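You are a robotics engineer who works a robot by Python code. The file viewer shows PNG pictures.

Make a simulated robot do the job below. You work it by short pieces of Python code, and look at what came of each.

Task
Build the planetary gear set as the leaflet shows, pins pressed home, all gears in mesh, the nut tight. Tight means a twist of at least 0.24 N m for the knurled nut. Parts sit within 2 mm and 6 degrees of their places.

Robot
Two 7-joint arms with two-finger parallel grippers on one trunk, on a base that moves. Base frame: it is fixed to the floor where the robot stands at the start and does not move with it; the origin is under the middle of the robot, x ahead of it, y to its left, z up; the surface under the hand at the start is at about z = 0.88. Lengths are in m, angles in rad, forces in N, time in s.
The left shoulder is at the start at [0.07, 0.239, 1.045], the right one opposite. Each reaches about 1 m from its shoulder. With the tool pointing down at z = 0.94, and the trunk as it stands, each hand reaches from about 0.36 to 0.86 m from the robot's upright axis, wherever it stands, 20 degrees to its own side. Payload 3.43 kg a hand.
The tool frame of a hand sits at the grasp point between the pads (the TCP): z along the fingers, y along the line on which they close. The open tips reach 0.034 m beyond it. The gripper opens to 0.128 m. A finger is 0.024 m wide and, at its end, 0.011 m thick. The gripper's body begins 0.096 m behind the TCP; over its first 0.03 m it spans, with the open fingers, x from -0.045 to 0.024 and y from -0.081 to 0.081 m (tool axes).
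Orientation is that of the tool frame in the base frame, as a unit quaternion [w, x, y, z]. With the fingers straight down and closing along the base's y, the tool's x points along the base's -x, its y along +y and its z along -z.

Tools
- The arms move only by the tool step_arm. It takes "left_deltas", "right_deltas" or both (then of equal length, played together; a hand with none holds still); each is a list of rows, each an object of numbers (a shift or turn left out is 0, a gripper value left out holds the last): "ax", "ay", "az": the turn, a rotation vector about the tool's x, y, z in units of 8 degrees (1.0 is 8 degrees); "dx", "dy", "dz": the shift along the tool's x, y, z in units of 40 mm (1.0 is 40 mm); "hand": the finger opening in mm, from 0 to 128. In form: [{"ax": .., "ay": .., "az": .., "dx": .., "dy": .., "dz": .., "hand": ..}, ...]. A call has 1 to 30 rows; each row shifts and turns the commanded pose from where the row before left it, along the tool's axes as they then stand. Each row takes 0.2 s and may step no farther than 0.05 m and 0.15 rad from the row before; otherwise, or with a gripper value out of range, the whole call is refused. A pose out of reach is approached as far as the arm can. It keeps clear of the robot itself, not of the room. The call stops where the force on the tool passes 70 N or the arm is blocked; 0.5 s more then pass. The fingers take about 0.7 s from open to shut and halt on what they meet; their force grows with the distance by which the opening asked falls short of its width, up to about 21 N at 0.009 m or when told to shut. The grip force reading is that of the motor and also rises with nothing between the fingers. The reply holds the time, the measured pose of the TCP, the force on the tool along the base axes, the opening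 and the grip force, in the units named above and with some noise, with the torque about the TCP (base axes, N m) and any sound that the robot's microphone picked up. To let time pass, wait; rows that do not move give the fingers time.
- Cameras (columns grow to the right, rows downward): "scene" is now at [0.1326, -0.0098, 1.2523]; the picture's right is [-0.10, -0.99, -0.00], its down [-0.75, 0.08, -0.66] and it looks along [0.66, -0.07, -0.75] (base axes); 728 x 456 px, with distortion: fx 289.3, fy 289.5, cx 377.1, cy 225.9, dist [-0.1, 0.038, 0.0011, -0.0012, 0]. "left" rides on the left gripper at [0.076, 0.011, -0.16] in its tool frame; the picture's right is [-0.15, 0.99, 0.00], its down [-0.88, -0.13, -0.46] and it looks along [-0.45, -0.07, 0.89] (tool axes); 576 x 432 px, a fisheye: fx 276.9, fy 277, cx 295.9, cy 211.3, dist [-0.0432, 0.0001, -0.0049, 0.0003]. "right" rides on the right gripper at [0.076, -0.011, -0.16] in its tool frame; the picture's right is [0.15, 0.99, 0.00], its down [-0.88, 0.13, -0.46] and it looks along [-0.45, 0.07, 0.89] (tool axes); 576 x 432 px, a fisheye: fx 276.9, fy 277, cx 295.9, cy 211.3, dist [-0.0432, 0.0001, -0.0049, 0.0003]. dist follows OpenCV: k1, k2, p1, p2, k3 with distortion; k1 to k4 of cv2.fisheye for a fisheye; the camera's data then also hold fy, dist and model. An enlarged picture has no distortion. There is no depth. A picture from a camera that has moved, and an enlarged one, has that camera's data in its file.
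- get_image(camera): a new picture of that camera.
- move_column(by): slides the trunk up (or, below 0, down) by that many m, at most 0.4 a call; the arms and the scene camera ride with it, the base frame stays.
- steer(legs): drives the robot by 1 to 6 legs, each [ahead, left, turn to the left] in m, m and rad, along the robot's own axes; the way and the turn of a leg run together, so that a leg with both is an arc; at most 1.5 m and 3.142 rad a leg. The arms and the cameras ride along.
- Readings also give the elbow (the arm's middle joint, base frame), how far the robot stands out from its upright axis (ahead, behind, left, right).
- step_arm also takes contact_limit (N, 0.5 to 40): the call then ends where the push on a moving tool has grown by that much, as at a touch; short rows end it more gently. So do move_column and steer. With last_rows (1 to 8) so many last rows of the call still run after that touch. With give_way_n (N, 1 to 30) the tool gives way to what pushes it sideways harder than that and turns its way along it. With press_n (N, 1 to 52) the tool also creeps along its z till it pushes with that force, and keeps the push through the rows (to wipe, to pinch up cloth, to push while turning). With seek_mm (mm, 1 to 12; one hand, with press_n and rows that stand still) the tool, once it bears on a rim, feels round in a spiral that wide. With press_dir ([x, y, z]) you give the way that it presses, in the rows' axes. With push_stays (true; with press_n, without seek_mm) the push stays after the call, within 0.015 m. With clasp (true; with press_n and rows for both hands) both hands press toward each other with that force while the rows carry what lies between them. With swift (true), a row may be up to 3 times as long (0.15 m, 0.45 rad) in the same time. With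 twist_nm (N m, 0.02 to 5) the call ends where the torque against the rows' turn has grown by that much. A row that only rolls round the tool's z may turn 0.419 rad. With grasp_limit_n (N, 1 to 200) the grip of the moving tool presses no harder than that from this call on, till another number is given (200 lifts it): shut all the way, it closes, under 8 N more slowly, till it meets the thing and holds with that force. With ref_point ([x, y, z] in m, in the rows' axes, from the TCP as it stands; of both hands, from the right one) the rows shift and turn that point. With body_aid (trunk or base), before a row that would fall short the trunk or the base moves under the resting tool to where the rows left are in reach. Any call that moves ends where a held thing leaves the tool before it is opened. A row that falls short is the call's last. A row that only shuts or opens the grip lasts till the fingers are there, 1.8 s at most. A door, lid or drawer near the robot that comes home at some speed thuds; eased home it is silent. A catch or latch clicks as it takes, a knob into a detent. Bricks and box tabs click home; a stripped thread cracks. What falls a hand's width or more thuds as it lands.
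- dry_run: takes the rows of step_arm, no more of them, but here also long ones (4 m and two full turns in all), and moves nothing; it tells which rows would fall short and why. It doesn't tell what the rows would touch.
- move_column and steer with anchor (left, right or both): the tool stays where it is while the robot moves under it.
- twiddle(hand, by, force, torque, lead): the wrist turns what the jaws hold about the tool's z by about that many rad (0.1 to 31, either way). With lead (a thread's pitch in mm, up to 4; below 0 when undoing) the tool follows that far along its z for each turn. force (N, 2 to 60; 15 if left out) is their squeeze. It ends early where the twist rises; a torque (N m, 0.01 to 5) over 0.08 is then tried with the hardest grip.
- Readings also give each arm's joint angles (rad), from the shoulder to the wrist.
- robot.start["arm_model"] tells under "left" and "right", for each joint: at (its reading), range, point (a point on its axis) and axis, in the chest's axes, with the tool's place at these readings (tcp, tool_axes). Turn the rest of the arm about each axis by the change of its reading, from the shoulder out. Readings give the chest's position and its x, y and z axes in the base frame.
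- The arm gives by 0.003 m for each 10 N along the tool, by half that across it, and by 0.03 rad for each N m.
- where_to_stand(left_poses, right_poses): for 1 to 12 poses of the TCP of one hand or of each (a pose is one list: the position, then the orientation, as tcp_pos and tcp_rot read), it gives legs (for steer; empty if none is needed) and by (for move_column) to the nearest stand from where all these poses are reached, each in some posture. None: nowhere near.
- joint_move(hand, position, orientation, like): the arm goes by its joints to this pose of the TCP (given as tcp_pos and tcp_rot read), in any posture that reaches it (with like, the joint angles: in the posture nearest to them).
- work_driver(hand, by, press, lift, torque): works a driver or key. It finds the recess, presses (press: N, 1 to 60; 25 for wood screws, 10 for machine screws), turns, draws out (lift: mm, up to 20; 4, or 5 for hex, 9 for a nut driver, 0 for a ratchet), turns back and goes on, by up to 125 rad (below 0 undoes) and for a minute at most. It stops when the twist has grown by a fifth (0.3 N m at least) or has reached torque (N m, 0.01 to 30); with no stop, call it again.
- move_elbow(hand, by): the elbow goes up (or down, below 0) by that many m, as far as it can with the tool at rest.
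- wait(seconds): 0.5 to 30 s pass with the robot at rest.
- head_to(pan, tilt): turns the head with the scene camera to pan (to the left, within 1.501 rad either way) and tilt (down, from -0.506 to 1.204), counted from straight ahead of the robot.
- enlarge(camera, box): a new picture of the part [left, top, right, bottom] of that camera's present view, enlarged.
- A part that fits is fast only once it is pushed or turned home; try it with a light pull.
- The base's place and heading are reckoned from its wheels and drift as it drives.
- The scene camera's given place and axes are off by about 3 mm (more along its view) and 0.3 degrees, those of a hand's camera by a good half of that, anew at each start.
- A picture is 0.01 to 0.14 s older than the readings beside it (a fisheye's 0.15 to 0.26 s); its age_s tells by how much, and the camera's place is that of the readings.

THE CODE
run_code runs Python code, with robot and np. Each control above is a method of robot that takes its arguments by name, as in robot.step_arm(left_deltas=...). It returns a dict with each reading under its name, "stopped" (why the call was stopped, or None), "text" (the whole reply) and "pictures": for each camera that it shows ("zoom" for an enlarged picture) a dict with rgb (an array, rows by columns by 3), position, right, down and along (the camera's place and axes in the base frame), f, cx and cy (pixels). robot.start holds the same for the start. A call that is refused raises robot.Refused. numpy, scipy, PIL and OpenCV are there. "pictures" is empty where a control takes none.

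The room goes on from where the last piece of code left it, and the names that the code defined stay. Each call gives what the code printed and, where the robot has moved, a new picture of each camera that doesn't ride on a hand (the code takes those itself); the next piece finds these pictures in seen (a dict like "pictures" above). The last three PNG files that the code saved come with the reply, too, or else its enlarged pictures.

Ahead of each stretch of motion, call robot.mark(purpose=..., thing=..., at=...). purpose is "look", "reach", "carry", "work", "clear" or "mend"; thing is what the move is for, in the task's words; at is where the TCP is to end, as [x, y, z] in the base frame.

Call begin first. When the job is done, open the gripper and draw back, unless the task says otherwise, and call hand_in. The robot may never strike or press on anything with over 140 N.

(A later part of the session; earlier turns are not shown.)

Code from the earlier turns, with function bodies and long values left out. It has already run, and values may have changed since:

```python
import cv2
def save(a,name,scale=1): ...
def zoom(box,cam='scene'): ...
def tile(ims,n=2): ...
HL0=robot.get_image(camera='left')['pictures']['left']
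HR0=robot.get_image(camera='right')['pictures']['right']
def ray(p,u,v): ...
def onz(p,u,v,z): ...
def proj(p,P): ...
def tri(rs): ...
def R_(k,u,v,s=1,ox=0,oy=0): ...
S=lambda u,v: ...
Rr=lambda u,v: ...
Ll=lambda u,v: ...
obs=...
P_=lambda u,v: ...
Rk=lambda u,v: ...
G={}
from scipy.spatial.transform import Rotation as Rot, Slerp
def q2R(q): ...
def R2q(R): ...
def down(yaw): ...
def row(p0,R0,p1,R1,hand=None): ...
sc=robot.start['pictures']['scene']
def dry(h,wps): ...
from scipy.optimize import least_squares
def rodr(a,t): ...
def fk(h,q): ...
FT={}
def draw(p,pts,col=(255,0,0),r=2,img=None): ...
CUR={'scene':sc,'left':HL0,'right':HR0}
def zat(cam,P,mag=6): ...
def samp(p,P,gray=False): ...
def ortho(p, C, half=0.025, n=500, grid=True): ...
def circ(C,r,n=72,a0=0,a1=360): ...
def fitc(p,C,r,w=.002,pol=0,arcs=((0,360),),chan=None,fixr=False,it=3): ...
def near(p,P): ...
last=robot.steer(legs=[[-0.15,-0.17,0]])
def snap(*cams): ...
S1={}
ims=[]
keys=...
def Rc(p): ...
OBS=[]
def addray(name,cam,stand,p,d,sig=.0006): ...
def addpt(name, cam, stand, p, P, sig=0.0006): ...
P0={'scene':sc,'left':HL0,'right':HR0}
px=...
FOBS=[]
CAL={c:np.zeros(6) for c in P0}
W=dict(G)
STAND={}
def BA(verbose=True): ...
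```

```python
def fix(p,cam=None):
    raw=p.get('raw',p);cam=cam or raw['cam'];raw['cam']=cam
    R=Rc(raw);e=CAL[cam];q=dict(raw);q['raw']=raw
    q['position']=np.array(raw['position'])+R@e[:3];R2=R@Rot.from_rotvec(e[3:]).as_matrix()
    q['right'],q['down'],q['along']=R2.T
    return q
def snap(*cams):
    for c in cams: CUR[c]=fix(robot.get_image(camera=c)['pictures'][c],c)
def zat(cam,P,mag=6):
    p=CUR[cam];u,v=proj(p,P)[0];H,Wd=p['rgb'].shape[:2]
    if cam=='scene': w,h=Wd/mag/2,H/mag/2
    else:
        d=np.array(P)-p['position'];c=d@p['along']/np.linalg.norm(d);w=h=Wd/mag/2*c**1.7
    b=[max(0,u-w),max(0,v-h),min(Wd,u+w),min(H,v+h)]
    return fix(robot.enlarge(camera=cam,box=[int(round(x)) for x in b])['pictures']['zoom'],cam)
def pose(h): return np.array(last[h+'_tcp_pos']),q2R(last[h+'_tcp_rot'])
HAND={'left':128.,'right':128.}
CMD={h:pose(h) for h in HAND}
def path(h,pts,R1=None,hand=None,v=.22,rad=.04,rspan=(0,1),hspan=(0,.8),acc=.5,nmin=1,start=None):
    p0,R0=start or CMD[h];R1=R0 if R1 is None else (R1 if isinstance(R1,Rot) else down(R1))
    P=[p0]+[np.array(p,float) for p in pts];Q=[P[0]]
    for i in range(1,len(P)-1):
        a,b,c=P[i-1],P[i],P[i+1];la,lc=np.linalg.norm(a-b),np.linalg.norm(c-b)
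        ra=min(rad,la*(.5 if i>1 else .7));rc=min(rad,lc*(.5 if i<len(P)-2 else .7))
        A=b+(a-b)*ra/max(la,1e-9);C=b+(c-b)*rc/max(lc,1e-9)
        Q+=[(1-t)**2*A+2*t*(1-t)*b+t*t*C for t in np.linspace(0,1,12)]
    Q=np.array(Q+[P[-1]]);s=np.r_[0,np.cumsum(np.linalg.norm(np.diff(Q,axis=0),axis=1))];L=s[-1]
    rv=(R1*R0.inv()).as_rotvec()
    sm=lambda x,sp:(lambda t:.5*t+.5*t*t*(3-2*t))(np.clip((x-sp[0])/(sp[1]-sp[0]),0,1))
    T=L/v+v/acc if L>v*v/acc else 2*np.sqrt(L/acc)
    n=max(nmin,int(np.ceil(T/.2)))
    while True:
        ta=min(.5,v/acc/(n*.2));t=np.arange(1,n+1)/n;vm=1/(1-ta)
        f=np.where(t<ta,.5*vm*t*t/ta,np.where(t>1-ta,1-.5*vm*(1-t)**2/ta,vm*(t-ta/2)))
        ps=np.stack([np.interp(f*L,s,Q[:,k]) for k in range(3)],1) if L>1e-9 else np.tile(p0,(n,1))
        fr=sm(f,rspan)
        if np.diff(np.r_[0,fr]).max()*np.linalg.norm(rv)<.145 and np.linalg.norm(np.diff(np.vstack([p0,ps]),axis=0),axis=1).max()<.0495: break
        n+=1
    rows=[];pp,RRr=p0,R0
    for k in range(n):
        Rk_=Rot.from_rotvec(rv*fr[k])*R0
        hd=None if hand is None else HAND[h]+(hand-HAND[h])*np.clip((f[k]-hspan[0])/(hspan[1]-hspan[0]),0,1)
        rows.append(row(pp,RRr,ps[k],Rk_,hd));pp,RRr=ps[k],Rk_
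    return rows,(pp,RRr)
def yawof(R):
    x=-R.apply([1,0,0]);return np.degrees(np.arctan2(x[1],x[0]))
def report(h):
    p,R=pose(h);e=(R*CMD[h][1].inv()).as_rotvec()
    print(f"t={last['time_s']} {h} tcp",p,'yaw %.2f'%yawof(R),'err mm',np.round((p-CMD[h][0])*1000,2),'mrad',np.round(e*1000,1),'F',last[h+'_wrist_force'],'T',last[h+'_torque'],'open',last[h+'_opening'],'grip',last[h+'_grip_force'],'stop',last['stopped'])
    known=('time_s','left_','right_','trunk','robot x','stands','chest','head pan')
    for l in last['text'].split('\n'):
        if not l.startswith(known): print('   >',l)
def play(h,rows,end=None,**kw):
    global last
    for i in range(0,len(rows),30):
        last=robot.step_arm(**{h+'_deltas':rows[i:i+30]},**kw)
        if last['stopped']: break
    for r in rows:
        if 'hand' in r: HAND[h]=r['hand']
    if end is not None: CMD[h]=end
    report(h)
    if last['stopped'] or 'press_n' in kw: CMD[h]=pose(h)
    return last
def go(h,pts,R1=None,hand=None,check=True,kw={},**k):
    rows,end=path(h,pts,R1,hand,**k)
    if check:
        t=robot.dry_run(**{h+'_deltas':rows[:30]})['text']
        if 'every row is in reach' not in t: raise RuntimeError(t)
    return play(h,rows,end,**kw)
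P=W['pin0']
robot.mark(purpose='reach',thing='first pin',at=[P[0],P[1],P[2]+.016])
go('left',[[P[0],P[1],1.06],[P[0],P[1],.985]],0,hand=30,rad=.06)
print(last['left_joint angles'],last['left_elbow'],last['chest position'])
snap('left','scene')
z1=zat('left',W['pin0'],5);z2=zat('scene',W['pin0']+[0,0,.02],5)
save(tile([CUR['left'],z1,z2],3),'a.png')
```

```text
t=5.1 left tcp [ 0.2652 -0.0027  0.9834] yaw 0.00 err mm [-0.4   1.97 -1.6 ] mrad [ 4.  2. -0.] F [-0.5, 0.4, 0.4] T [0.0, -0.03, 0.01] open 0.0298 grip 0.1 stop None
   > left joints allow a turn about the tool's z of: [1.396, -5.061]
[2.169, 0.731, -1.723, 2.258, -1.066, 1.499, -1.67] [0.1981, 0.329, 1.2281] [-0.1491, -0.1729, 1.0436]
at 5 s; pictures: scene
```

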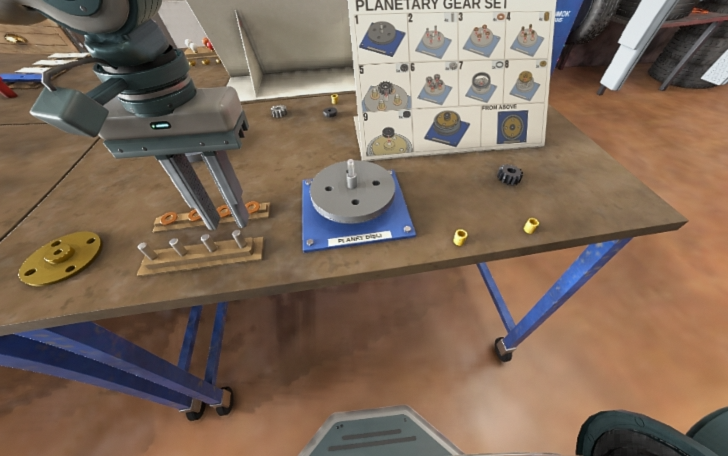

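```python
import os
CNT=[0]
def show(a,scale=1):
    CNT[0]+=1;save(a,'v%03d.png'%CNT[0],scale)
print(last['text'])
print(S1['hnear','scene']['position'],S1['hnear','scene']['along'],z2['raw']['position'],z2['raw']['along'])
p,R=pose('left');print(R.inv().apply(z1['raw']['position']-p),R.inv().apply(z1['raw']['along']))
show(tile([CUR['left'],z1,z2],3))
ims=[]
for k,c in [('pin0','left'),('pin1','left'),('wash0','left'),('wash1','left'),('hnear','left'),('hleft','left'),('hnear','scene'),('wash3','scene')]:
    S1[k,c,2]=zat(c,W[k]);ims.append(ortho(S1[k,c,2],W[k],.02,400))
show(tile(ims,4))
```

```text
time_s: 5.1
left_tcp_pos: [0.2652, -0.0027, 0.9834]
left_tcp_rot: [-0.001, 0.0, 1.0, 0.002]
left_wrist_force: [-0.5, 0.4, 0.4]
left_torque: [0.0, -0.03, 0.01]
left_opening: 0.0298
left_grip_force: 0.1
left_joint angles: [2.169, 0.731, -1.723, 2.258, -1.066, 1.499, -1.67]
left_elbow: [0.1981, 0.329, 1.2281]
right_tcp_pos: [0.2989, -0.5722, 1.14]
right_tcp_rot: [-0.002, -0.001, 1.0, 0.0]
right_wrist_force: [0.2, 0.3, -0.6]
right_torque: [-0.02, 0.01, -0.01]
right_opening: 0.1282
right_grip_force: 0.0
right_joint angles: [2.435, 1.068, -1.763, 1.808, 2.133, -2.014, 0.829]
right_elbow: [0.0743, -0.7724, 1.2157]
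left joints allow a turn about the tool's z of: [1.396, -5.061]
trunk travel left (down, up): [-0.525, 0.415]
robot x, y, heading: [-0.1539, -0.1691, 0.007]
stands out: [0.51, 0.299, 0.574, 0.678]
chest position: [-0.1491, -0.1729, 1.0436]
chest axes: [[1.0, 0.001, -0.0032], [-0.001, 1.0, 0.0007], [0.0032, -0.0007, 1.0]]
head pan, tilt: [-0.101, 0.848]
[-0.0205 -0.1827  1.2524] [ 0.6555 -0.0645 -0.7525] [-0.0205 -0.1806  1.2516] [ 0.6555 -0.0653 -0.7524]
[ 0.0765  0.0114 -0.1607] [-0.448  -0.0671  0.8914]
at 5 s; pictures: v002.png
```

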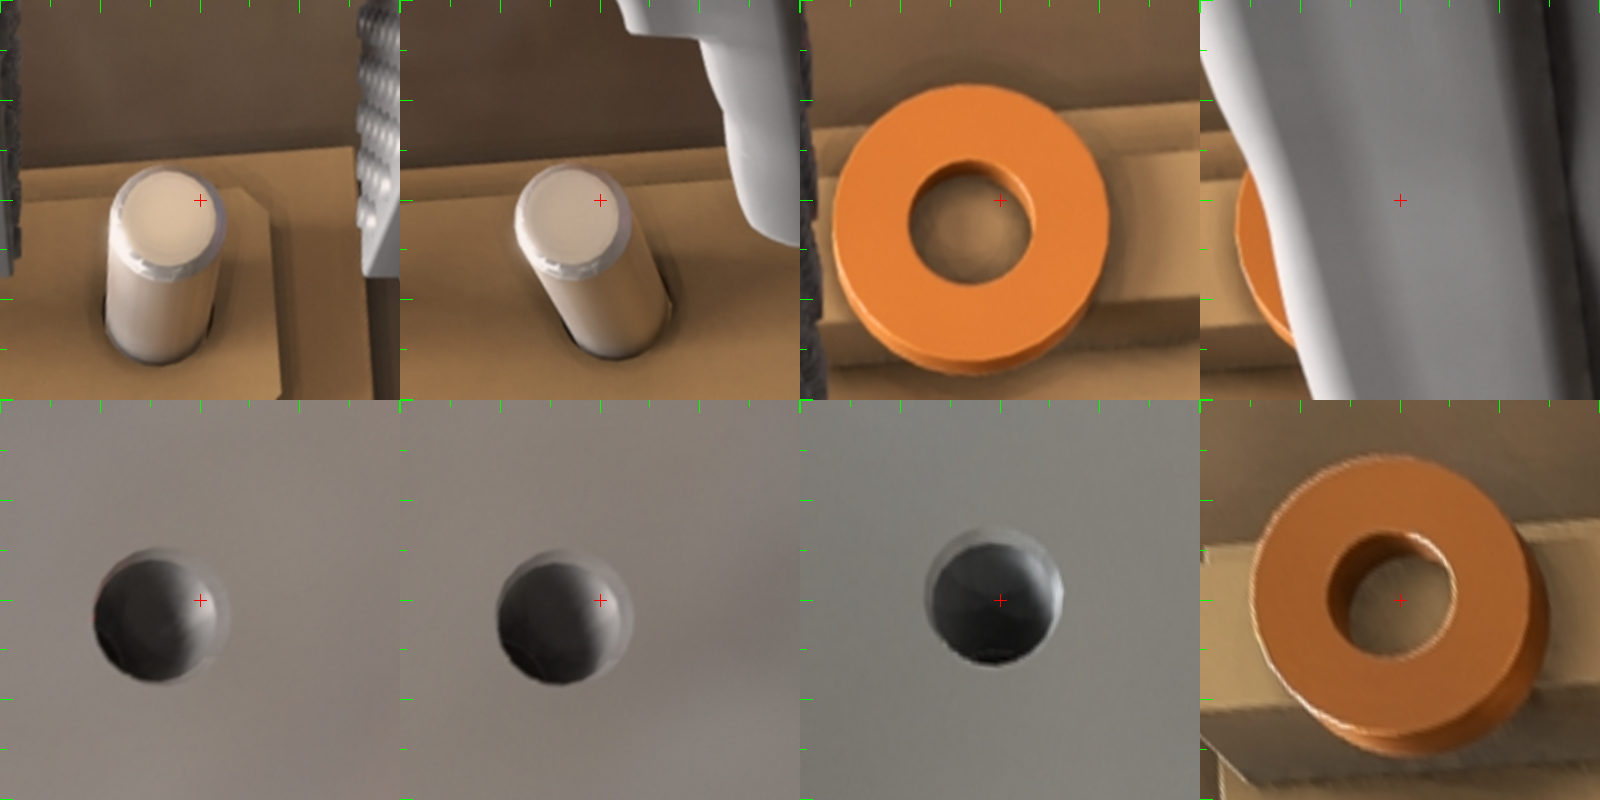

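```python
def tp(h,v):
    p,R=pose(h);return p+R.apply(v)
zf=zat('left',tp('left',[0,0,.034]),5)
o=last['left_opening']/2+.00075
a=draw(zf,tp('left',[[x,s*o,z] for x in (-.0116,.0116) for s in (1,-1) for z in (.0335,.02,0,-.02)]),r=1.5)
zs=zat('scene',tp('left',[0,0,.04]),6)
b=draw(zs,tp('left',[[x,s*o,z] for x in (-.0116,.0116) for s in (1,-1) for z in (.0335,.02,0,-.02)]),r=1.5)
b=draw(zs,[W['pin0']],(0,255,0),img=b)
show(a,2);show(b,2)
```

```text
at 5 s; pictures: v003.png, v004.png
```

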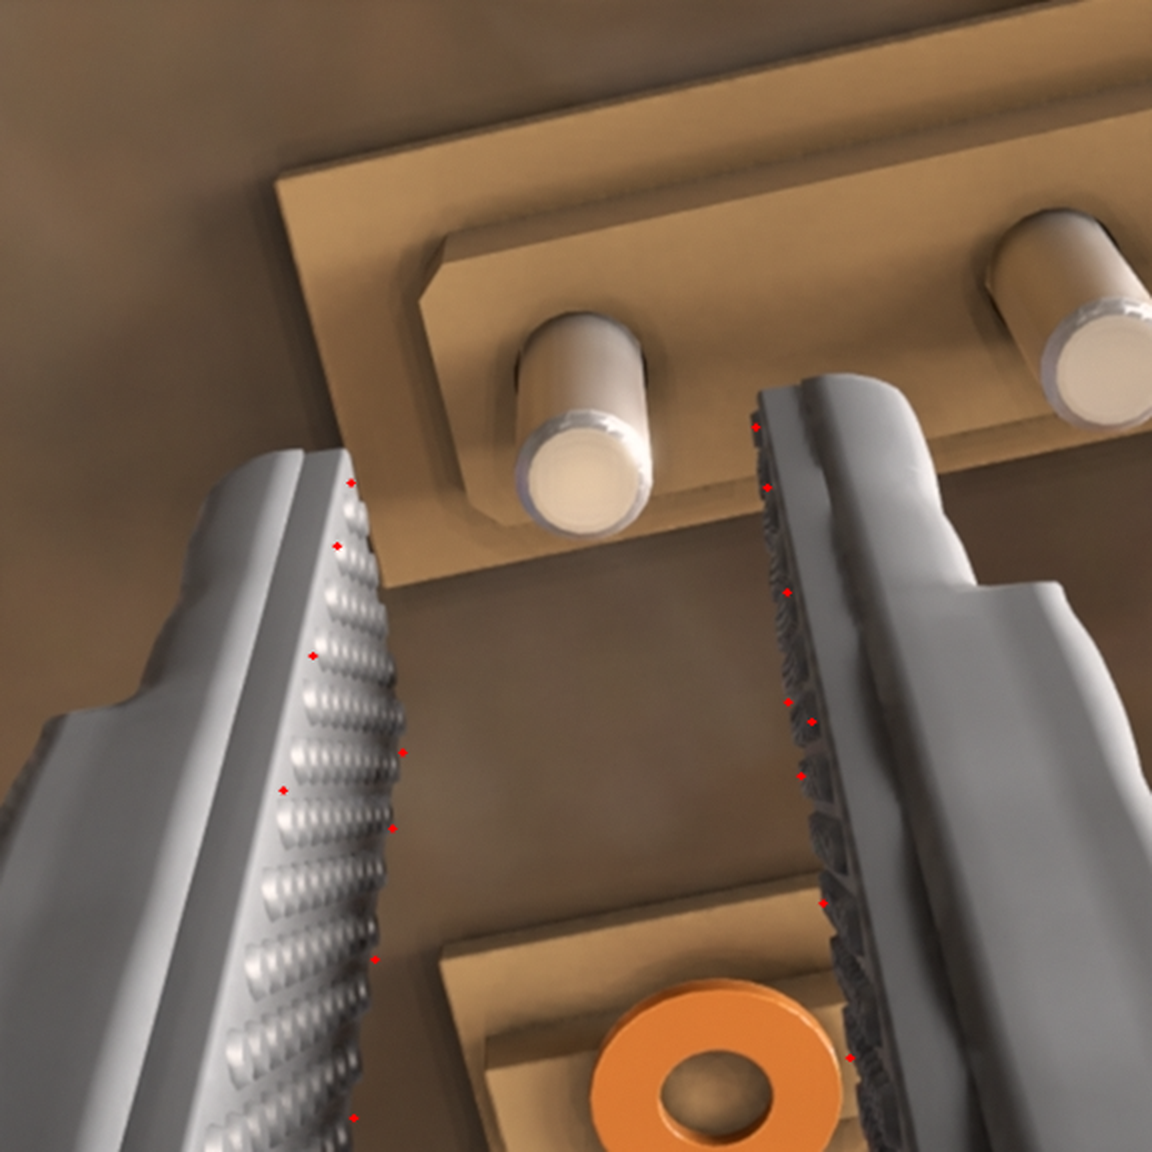

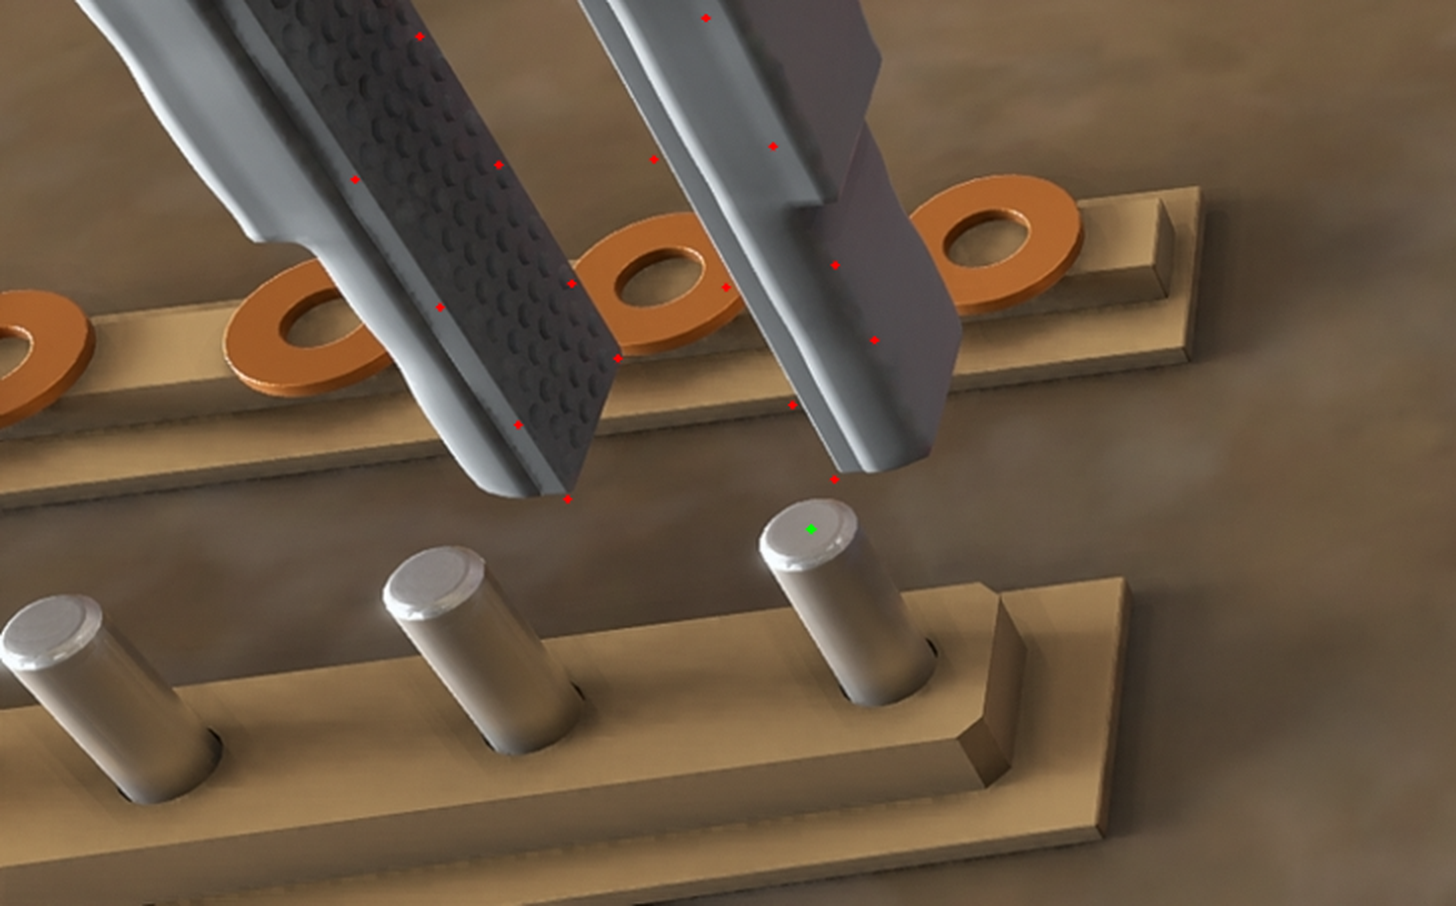

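```python
for i in range(3):
    r=robot.wait(seconds=0.5)
    pl=robot.get_image(camera='left')['pictures']['left'];pr=robot.get_image(camera='right')['pictures']['right'];ps_=robot.get_image(camera='scene')['pictures']['scene']
    out=[]
    for h,p in (('left',pl),('right',pr)):
        R=q2R(r[h+'_tcp_rot']);T=np.array(r[h+'_tcp_pos'])
        print(h,T,r[h+'_tcp_rot'],p['position'],R.inv().apply(p['position']-T),R.inv().apply(p['along']),R.inv().apply(p['right']),p['age_s'])
    print(r['time_s'],r['chest position'],ps_['position'],ps_['along'])
last=r
for h,p in (('left',HL0),('right',HR0)):
    R=q2R(robot.start[h+'_tcp_rot']);T=np.array(robot.start[h+'_tcp_pos']);print('start',h,R.inv().apply(p['position']-T),R.inv().apply(p['along']),R.inv().apply(p['right']))
snap('left','scene');ims=[]
for k,c in [('pin0','left'),('wash0','left'),('hnear','left'),('hnear','scene')]:
    S1[k,c,3]=zat(c,W[k]);ims.append(ortho(S1[k,c,3],W[k],.02,400))
show(tile(ims,4))
```

```text
left [ 0.2646 -0.0022  0.9848] [-0.001, 0.0, 1.0, 0.002] [0.1899 0.0089 1.145 ] [ 0.075   0.0117 -0.16  ] [-0.4482 -0.0656  0.8915] [-0.1457  0.9893 -0.0004] 0.196
right [ 0.2989 -0.5721  1.14  ] [-0.002, -0.001, 1.0, 0.0] [ 0.2222 -0.5836  1.2998] [ 0.0774 -0.0113 -0.1595] [-0.4529  0.0682  0.8889] [ 0.145   0.9895 -0.0021] 0.168
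5.6 [-0.1491, -0.1728, 1.0436] [-0.0205 -0.1806  1.2516] [ 0.6555 -0.0654 -0.7524]
left [ 0.2647 -0.0024  0.985 ] [-0.001, 0.0, 1.0, 0.002] [0.19   0.0088 1.1452] [ 0.075   0.0118 -0.16  ] [-0.4483 -0.0656  0.8915] [-0.1457  0.9893 -0.0004] 0.205
right [ 0.2989 -0.5721  1.14  ] [-0.002, -0.001, 1.0, 0.0] [ 0.2222 -0.5836  1.2998] [ 0.0774 -0.0113 -0.1595] [-0.4529  0.0682  0.8889] [ 0.1451  0.9895 -0.002 ] 0.178
6.1 [-0.1491, -0.1728, 1.0436] [-0.0205 -0.1806  1.2516] [ 0.6555 -0.0654 -0.7524]
left [ 0.2647 -0.0024  0.985 ] [-0.001, 0.0, 1.0, 0.002] [0.19   0.0087 1.1451] [ 0.075   0.0117 -0.1599] [-0.4482 -0.0656  0.8915] [-0.1458  0.9893 -0.0004] 0.215
right [ 0.2989 -0.5721  1.14  ] [-0.002, -0.001, 1.0, 0.0] [ 0.2222 -0.5836  1.2998] [ 0.0774 -0.0113 -0.1595] [-0.453   0.0683  0.8889] [ 0.145   0.9895 -0.0021] 0.155
6.6 [-0.1491, -0.1728, 1.0436] [-0.0205 -0.1806  1.2516] [ 0.6555 -0.0653 -0.7524]
start left [ 0.0742  0.0116 -0.1598] [-0.4513 -0.0693  0.8897] [-0.1495  0.9888  0.0013]
start right [ 0.0759 -0.0112 -0.1593] [-0.4533  0.0672  0.8888] [ 0.1465  0.9892 -0.0001]
at 7 s; pictures: scene, v005.png
```

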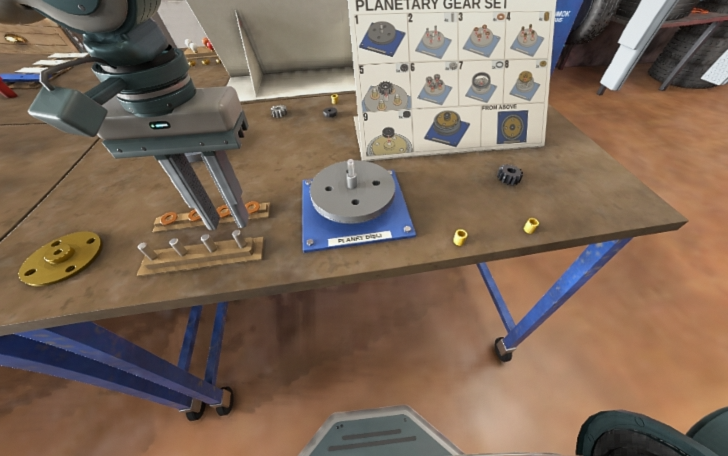

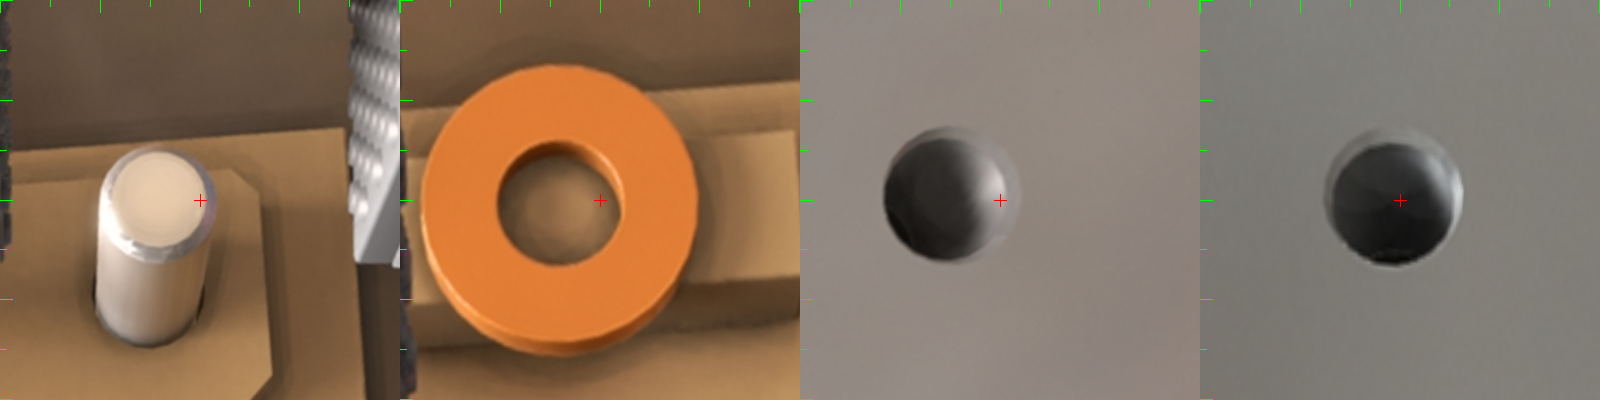

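```python
def TC(h):
    pos=np.array([.076,.0114 if h=='left' else -.0114,-.16]);al=np.array([0,0,-.01])-pos;al/=np.linalg.norm(al)
    r=np.cross(al,[0,0,1.]);r/=np.linalg.norm(r);r*=np.sign(r[1]);return pos,np.stack([r,np.cross(al,r),al],1)
print(TC('left'))
def vtool(p):
    raw=p.get('raw',p);pos,R=TC(raw['cam']);Rt=Rc(raw)@R.T;return np.array(raw['position'])-Rt@pos,Rot.from_matrix(Rt)
FOBS=[(h,sx,s,.064,d) for h,sx,s,o,R,d in FOBS]
for s,(u,v) in ((-1,(346,450)),(1,(761,391))):
    o,d=R_(zf['raw'],u,v,2);FOBS.append(('left',1,s,.0149,Rc(zf['raw']).T@d))
ims=[];keys2=[('pin0','left'),('pin1','left'),('pin2','left'),('pin3','left'),('wash0','left'),('wash2','left'),('wash3','left'),('hnear','left'),('hleft','left'),('hright','left'),('post','left'),('bNL','left'),('bNR','left'),('bushA','left'),('cover','left'),('hleft','scene'),('hright','scene'),('pin0','scene'),('pin2','scene'),('pin3','scene'),('bNL','scene'),('bNR','scene'),('wash0','scene'),('hnear','scene')]
for k,c in keys2:
    S1[k,c,3]=zat(c,W[k]);ims.append(ortho(S1[k,c,3],W[k],.016,260))
show(tile(ims,6))
zs=zat('scene',tp('left',[0,0,.04]),6);show(zs,2)
print(vtool(CUR['left'])[0],pose('left')[0])
```

```text
(array([ 0.076 ,  0.0114, -0.16  ]), array([[-0.1483, -0.8801, -0.4509],
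       [ 0.9889, -0.132 , -0.0676],
       [ 0.    , -0.456 ,  0.89  ]]))
[ 0.2652 -0.0017  0.9847] [ 0.2647 -0.0024  0.985 ]
at 7 s; pictures: v006.png, v007.png
```

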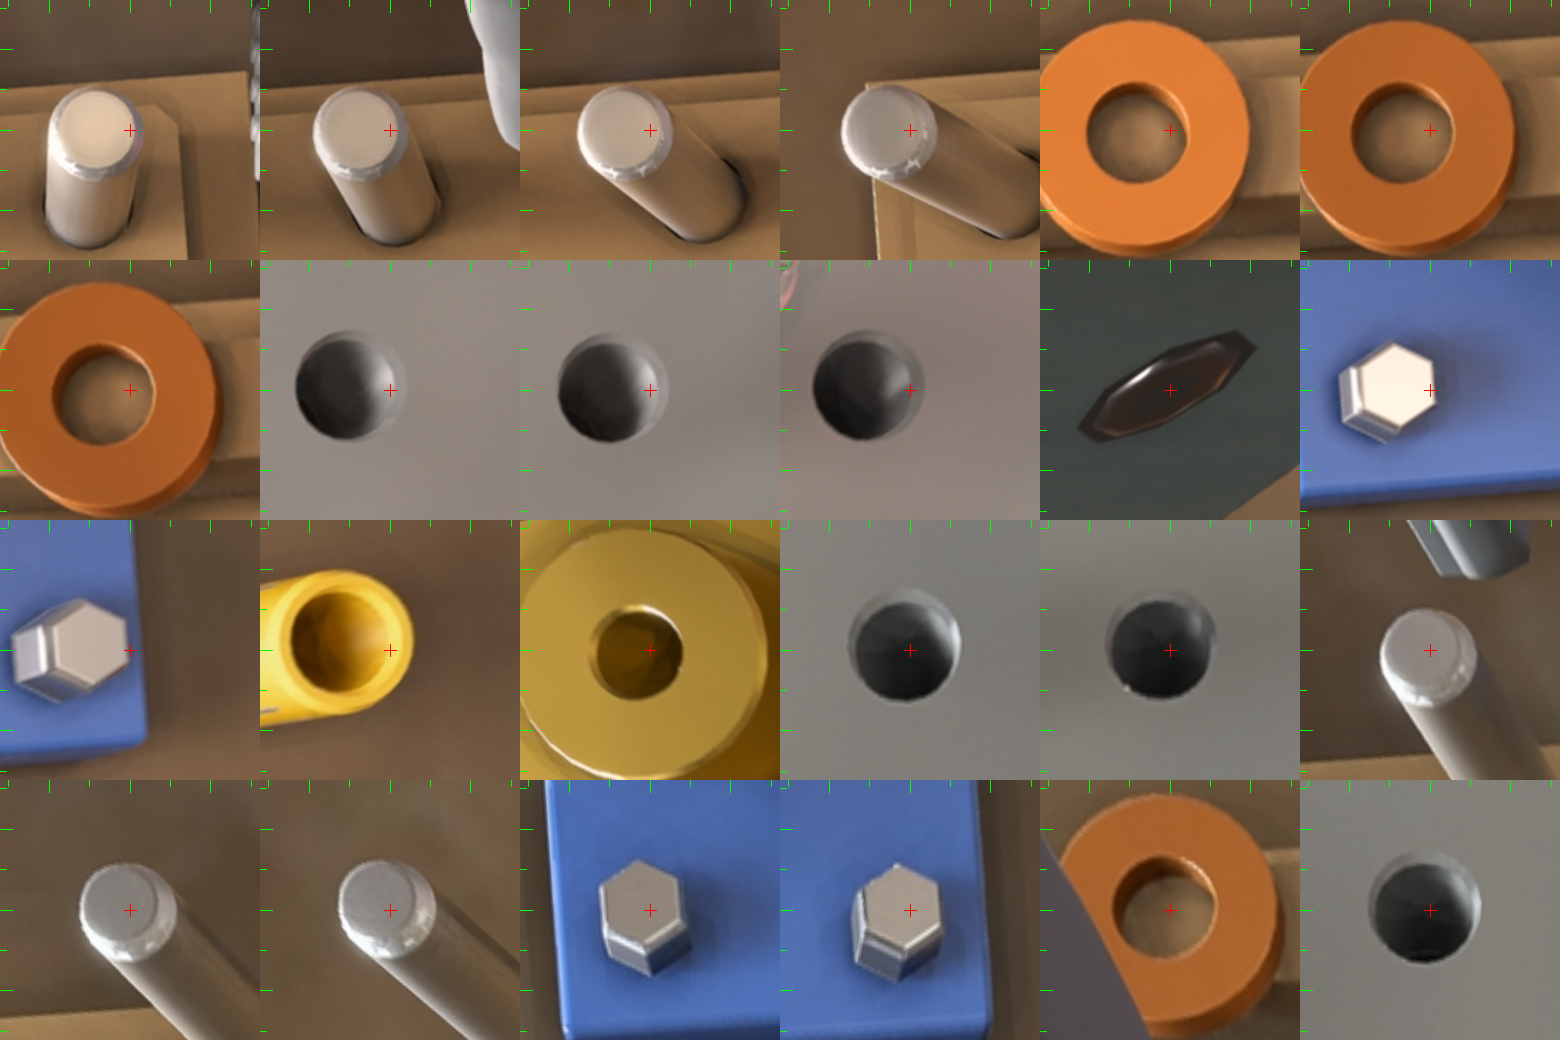

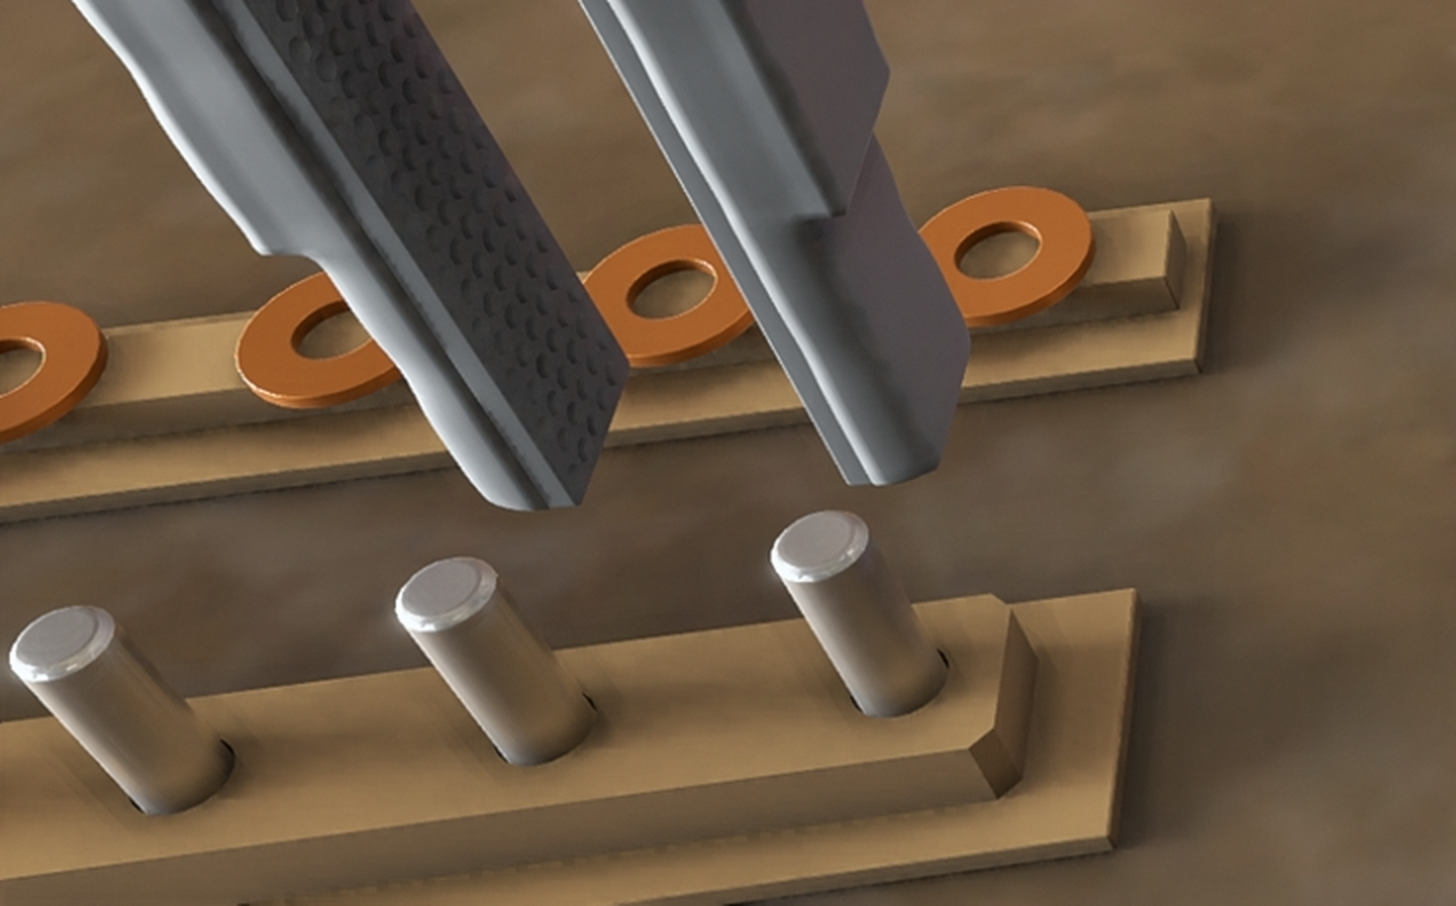

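```python
px=[(95,130),(358,129),(620,128),(882,127),(1138,132),(1402,132),(104,395),(351,384),(613,387),(869,384),None,(1398,385),(91,641),(345,641),(635,653),(904,645),(1161,645),(1424,648),(121,902),(378,899),(642,902),(904,904),(1165,907),(1424,907)]
for i,((k,c),q) in enumerate(zip(keys2,px)):
    if q is None: continue
    u=q[0]-260*(i%6)-129.5;v=q[1]-260*(i//6)-129.5
    addpt(k,c,1,S1[k,c,3],W[k]+np.array([-v,-u,0])*.032/259)
def shotid(p):
    raw=p.get('raw',p);return (raw['cam'],)+tuple(np.round(raw['position'],4))
TIE=[]
for sx,sy,(u,v) in ((1,1,(581,503)),(-1,1,(631,366)),(1,-1,(847,484))):
    o,d=R_(zs['raw'],u,v,2);TIE.append((S1['pin0','left',3]['raw'],zs['raw'],sx,sy,.0149,Rc(zs['raw']).T@d))
SHOT={}
def BA(verbose=True):
    names=sorted({o[0] for o in OBS});stands=sorted({o[2] for o in OBS});shots=sorted({o[7] for o in OBS}|{shotid(t[i]) for t in TIE for i in (0,1)});cams=['scene','left','right']
    ref=stands[-1];oth=[s for s in stands if s!=ref]
    n1=18;n2=n1+3;n3=n2+4*len(oth);n4=n3+6*len(shots)
    ci=np.array([cams.index(o[1]) for o in OBS]);ni=np.array([names.index(o[0]) for o in OBS]);si=np.array([(oth+[ref]).index(o[2]) for o in OBS]);hi=np.array([shots.index(o[7]) for o in OBS])
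    O=np.array([o[3] for o in OBS]);RR=np.array([o[4] for o in OBS]);D=np.array([o[5] for o in OBS]);SG=np.array([o[6] for o in OBS])
    pri=np.array([[.002,.002,.004,.004,.004,.004],[.0012,.0012,.0024,.0025,.0025,.0025],[.0012,.0012,.0024,.0025,.0025,.0025]])
    shs=np.array([[.0006]*3+[.001]*3 if s[0]=='scene' else [.0015]*3+[.0025]*3 for s in shots])
    def res(x,full=False):
        c=x[:18].reshape(3,6);fg=x[n1:n2];st=np.vstack([x[n2:n3].reshape(-1,4),np.zeros((1,4))]);sh=x[n3:n4].reshape(-1,6);P=x[n4:].reshape(-1,3)[ni]
        s=st[si];cs,sn=np.cos(s[:,3]),np.sin(s[:,3]);Q=P-[.35,-.17,0]
        P=np.stack([cs*Q[:,0]-sn*Q[:,1],sn*Q[:,0]+cs*Q[:,1],Q[:,2]],1)+[.35,-.17,0]+s[:,:3]
        e=c[ci]+sh[hi]
        X=np.einsum('nji,nj->ni',RR,P-O)-e[:,:3];X=Rot.from_rotvec(-e[:,3:]).apply(X);L=np.linalg.norm(X,axis=1)
        r=np.cross(X/L[:,None],D)
        if full: return np.linalg.norm(r,axis=1)*L
        out=[(r/SG[:,None]).ravel(),(c/pri).ravel(),fg/[.0007,.001,.001],(st[:-1]/[.01,.01,.0002,.02]).ravel(),(sh/shs).ravel()]
        def incam(h,sx,sy,ho):
            o,R=TCs[h];e=c[cams.index(h)];X=R.T@(np.array([sx*(.012+fg[0]),sy*(ho+fg[1]),.034+fg[2]])-o)-e[:3];return Rot.from_rotvec(-e[3:]).apply(X)
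        for h,sx,sy,ho,d in FOBS:
            X=incam(h,sx,sy,ho);out.append(np.cross(X/np.linalg.norm(X),d)/.0012)
        for ph,ps,sx,sy,ho,d in TIE:
            e=c[cams.index(ph['cam'])]+sh[shots.index(shotid(ph))];Pw=ph['position']+Rc(ph)@(e[:3]+Rot.from_rotvec(e[3:]).apply(incam(ph['cam'],sx,sy,ho)))
            e=c[0]+sh[shots.index(shotid(ps))];X=Rot.from_rotvec(-e[3:]).apply(Rc(ps).T@(Pw-ps['position'])-e[:3]);out.append(np.cross(X/np.linalg.norm(X),d)/.0007)
        return np.concatenate(out)
    x0=np.concatenate([np.concatenate([CAL[c] for c in cams]),np.zeros(n4-18),np.concatenate([W[n] for n in names])])
    s=least_squares(res,x0,loss='soft_l1',f_scale=2,x_scale=.001);x=s.x
    sd=np.sqrt(np.diag(np.linalg.pinv(s.jac.T@s.jac)))
    for i,c in enumerate(cams): CAL[c]=x[6*i:6*i+6].copy()
    for i,n in enumerate(names): W[n]=x[n4+3*i:n4+3*i+3].copy()
    for i,t in enumerate(oth): STAND[t]=x[n2+4*i:n2+4*i+4].copy()
    for i,t in enumerate(shots): SHOT[t]=x[n3+6*i:n3+6*i+6].copy()
    if verbose:
        for i,c in enumerate(cams): print(c,np.round(CAL[c]*1000,2),np.round(sd[6*i:6*i+6]*1000,2))
        for t in shots: print(t[0],np.array(t[1:]),np.round(SHOT[t]*1000,2))
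        print('finger',x[n1:n2]*1000,'stands',STAND,np.round(s.fun[-3*(len(FOBS)+len(TIE)):],1));e=res(x,True)*1000
        for i,n in enumerate(names): print(n,W[n],'res',np.round(e[ni==i],2))
TCs={h:TC(h) for h in HAND}
BA()
```

```text
scene [ 1.02  1.81  4.79 -4.11  0.95  3.75] [1.01 1.22 1.27 2.23 1.72 1.65]
left [-0.61  0.38  0.17  0.13 -0.3  -1.66] [0.38 0.5  0.87 1.86 1.67 1.32]
right [ 0.97  0.23  0.41 -0.59 -0.37  0.68] [0.43 0.53 0.9  1.99 1.79 1.35]
left [0.19   0.0087 1.1451] [-1.19 -0.03 -0.67 -0.06 -0.38  1.14]
left [ 0.3677 -0.1411  1.3468] [ 1.93  0.55 -0.02  0.22 -0.33 -1.1 ]
left [0.5211 0.0316 1.3469] [ 0.27  0.32 -0.21  0.29  0.59 -0.99]
right [ 0.2228 -0.5852  1.3003] [ 0.43 -0.03  0.51 -0.12 -2.    0.53]
right [ 0.3762 -0.4118  1.3002] [-0.63 -0.13 -0.44 -0.28  0.59 -0.32]
scene [-0.0205 -0.1827  1.2524] [-0.09  0.1   0.36 -0.08 -0.11 -0.08]
scene [-0.0205 -0.1806  1.2516] [ 0.24  0.17 -0.09 -0.03  0.3  -0.09]
scene [ 0.1326 -0.0098  1.2523] [-0.06 -0.13 -0.17 -0.12 -0.13  0.39]
finger [-0.3982  0.8418 -0.3657] stands {0: array([ 0.002 ,  0.002 , -0.    , -0.0004])} [ 0.   0.7  0.1  0.4 -0.8 -0.2  0.3 -0.2  0.1  0.1 -0.1  0.   0.4 -0.3 -0.2 -0.3  0.1  0.1  0.3 -0.3  0.1 -0.4  0.3 -0.1 -0.3 -0.3 -0.1 -0.1  1.2  0.2  0.6
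  0.6  0.4 -0.5  0.5 -0.3  0.3 -0.7  0.1]
bFL [ 0.4131 -0.0954  0.8908] res [0.3  0.08 0.36]
bNL [ 0.2669 -0.1056  0.8916] res [0.41 0.23 0.4  0.12 0.15]
bNR [ 0.2781 -0.2616  0.8915] res [0.35 0.07 0.34 0.05 0.13]
bushA [ 0.2517 -0.3424  0.8995] res [0.43 0.4  0.12 0.18 0.06 0.2 ]
bushB [ 0.2628 -0.4713  0.8989] res [0.05 0.03]
bushC [ 0.7584 -0.1461  0.8999] res [0.05 0.03]
cover [0.2835 0.2964 0.8963] res [0.22 0.32 0.04]
hfar [ 0.3843 -0.1756  0.9314] res [0.27 0.24 0.22 0.15 0.14]
hleft [ 0.3426 -0.1394  0.9314] res [0.2  0.21 0.11 0.04 0.04]
hnear [ 0.3065 -0.181   0.9314] res [0.03 0.02 0.12 0.08 0.06 0.13 0.16 0.1 ]
hright [ 0.3482 -0.2175  0.9312] res [0.23 0.35 0.45 0.07 0.12]
nut [ 0.6878 -0.134   0.8936] res [0.07 0.04]
pin0 [ 0.2677 -0.0019  0.9255] res [0.24 0.15 0.24 0.09 0.26 0.09 0.04]
pin1 [0.2645 0.044  0.9256] res [0.15 0.06 0.02]
pin2 [0.2615 0.0901 0.9255] res [0.19 0.16 0.04 0.02]
pin3 [0.2582 0.1361 0.9256] res [0.4  0.44 0.05 0.09 0.11]
plB [ 0.7123 -0.0003  0.8982] res [0.24 0.13]
plC [0.608  0.3225 0.8986] res [0.09 0.06]
plD [0.7042 0.3993 0.8982] res [0.14 0.08]
post [ 0.3453 -0.1784  0.9814] res [0.37 0.44 0.24 0.19 0.16 0.13]
sun [ 0.3971 -0.4898  0.8995] res [0.46 0.04 0.1  0.2  0.03]
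wash0 [0.3529 0.0009 0.8938] res [0.06 0.51 0.15 0.18 0.09 0.12 0.05]
wash1 [0.3497 0.049  0.8942] res [0.11 0.23]
wash2 [0.3458 0.0967 0.8945] res [0.2  0.07 0.03]
wash3 [0.3428 0.1448 0.8939] res [0.18 0.37 0.14 0.11 0.08]
at 7 s; pictures: none, as the robot has not moved
```

```python
TIP=.0336
def aim(h,p,P,tpt=(0,0,0),R1=None):
    """commanded TCP position that brings the tool point tpt to P as seen in the hand picture p"""
    T,R=vtool(p)
    if R1 is not None: R=(R1 if isinstance(R1,Rot) else down(R1))*CMD[h][1].inv()*R
    return CMD[h][0]+np.array(P)-T-R.apply(tpt)
def intool(p,P):
    T,R=vtool(p);return R.inv().apply(np.array(P)-T)
def ring_on(img,C0,half,C,r,col=(0,255,255)):
    n=img.shape[0];k=(n-1)/2/half
    cv2.circle(img,(int(round(16*((n-1)/2-(C[1]-C0[1])*k))),int(round(16*((n-1)/2-(C[0]-C0[0])*k)))),int(round(16*r*k)),col,1,cv2.LINE_AA,4);return img
snap('left');p=zat('left',W['pin0'])
C,r,e=fitc(p,W['pin0']+[-.0012,0,0],.0047,w=.0012)
print(C,r,e,intool(p,C))
im=ring_on(ortho(p,W['pin0'],.012,400),W['pin0'],.012,C,r)
assert e<.0002 and abs(r-.0047)<.0005
tg=aim('left',p,C,(0,0,TIP-.018));print(tg)
rows,end=path('left',[tg],v=.12)
play('left',rows+[dict(hand=0)],end)
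snap('left','scene');a=zat('left',tp('left',[0,0,.03]));b=zat('scene',tp('left',[0,0,.03]))
print(vtool(a)[0]);show(tile([im,a,b],3))
```

```text
[ 0.268  -0.0008  0.9255] 0.004795829478840486 2.8769027491526442e-05 [-0.0032  0.0006  0.0591]
[ 0.2685 -0.0038  0.9415]
t=8.4 left tcp [ 0.2666 -0.0005  0.9434] yaw 0.11 err mm [-1.93  3.3   1.92] mrad [-2. -0.  2.] F [0.1, 1.1, -0.7] T [-0.01, 0.03, -0.04] open 0.0105 grip 21.0 stop None
   > left joints allow a turn about the tool's z of: [1.396, -5.061]
[ 0.2677 -0.0005  0.942 ]
at 8 s; pictures: scene
```

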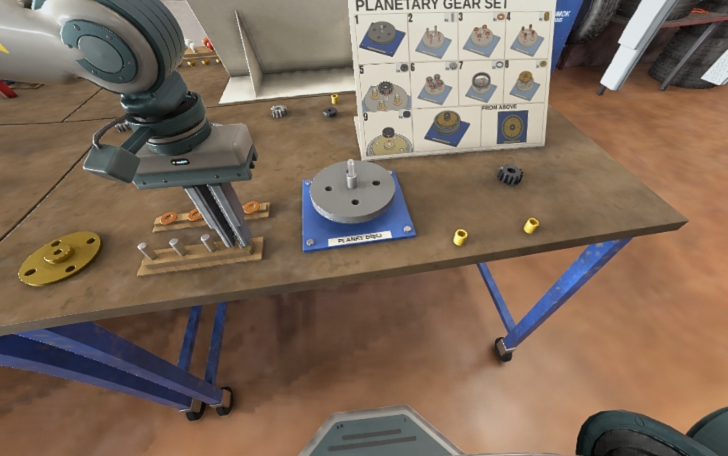

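```python
def show(a,scale=1):
    a=a if isinstance(a,np.ndarray) else a['rgb']
    CNT[0]+=1;save(a,'v%03d.png'%CNT[0],min(scale,1800/a.shape[1],1500/a.shape[0]))
show(tile([im,a,b],3))
def still(h,n=1): return [dict(dx=0.)]*n
OFF={'left':CMD['left'][0]-vtool(CUR['left'])[0],'right':np.zeros(3)}
T=W['hright'];p0=CMD['left'][0]
robot.mark(purpose='carry',thing='first pin',at=[T[0],T[1],.976])
rows,end=path('left',[[p0[0],p0[1],1.0],[p0[0]+.03,p0[1]-.07,1.06],[T[0],T[1]-.001,1.06],[T[0],T[1]-.001,1.006]],rad=.03)
print(robot.dry_run(left_deltas=rows)['text'])
play('left',rows+still('left'),end)
snap('left','scene');a=zat('left',W['hright'],4);b=zat('scene',W['hright']+[0,0,.02])
print(vtool(a)[0]);show(tile([a,b],2),1.25)
```

```text
every row is in reach
t=11.3 left tcp [ 0.3446 -0.2162  1.0066] yaw 0.11 err mm [-3.57  2.31  0.6 ] mrad [-0. -0.  2.] F [-0.8, 0.2, -1.0] T [0.01, 0.0, 0.01] open 0.0105 grip 21.1 stop None
   > left joints allow a turn about the tool's z of: [1.396, -5.411]
[ 0.3442 -0.2171  1.0063]
at 11 s; pictures: scene, v009.png, v010.png
```

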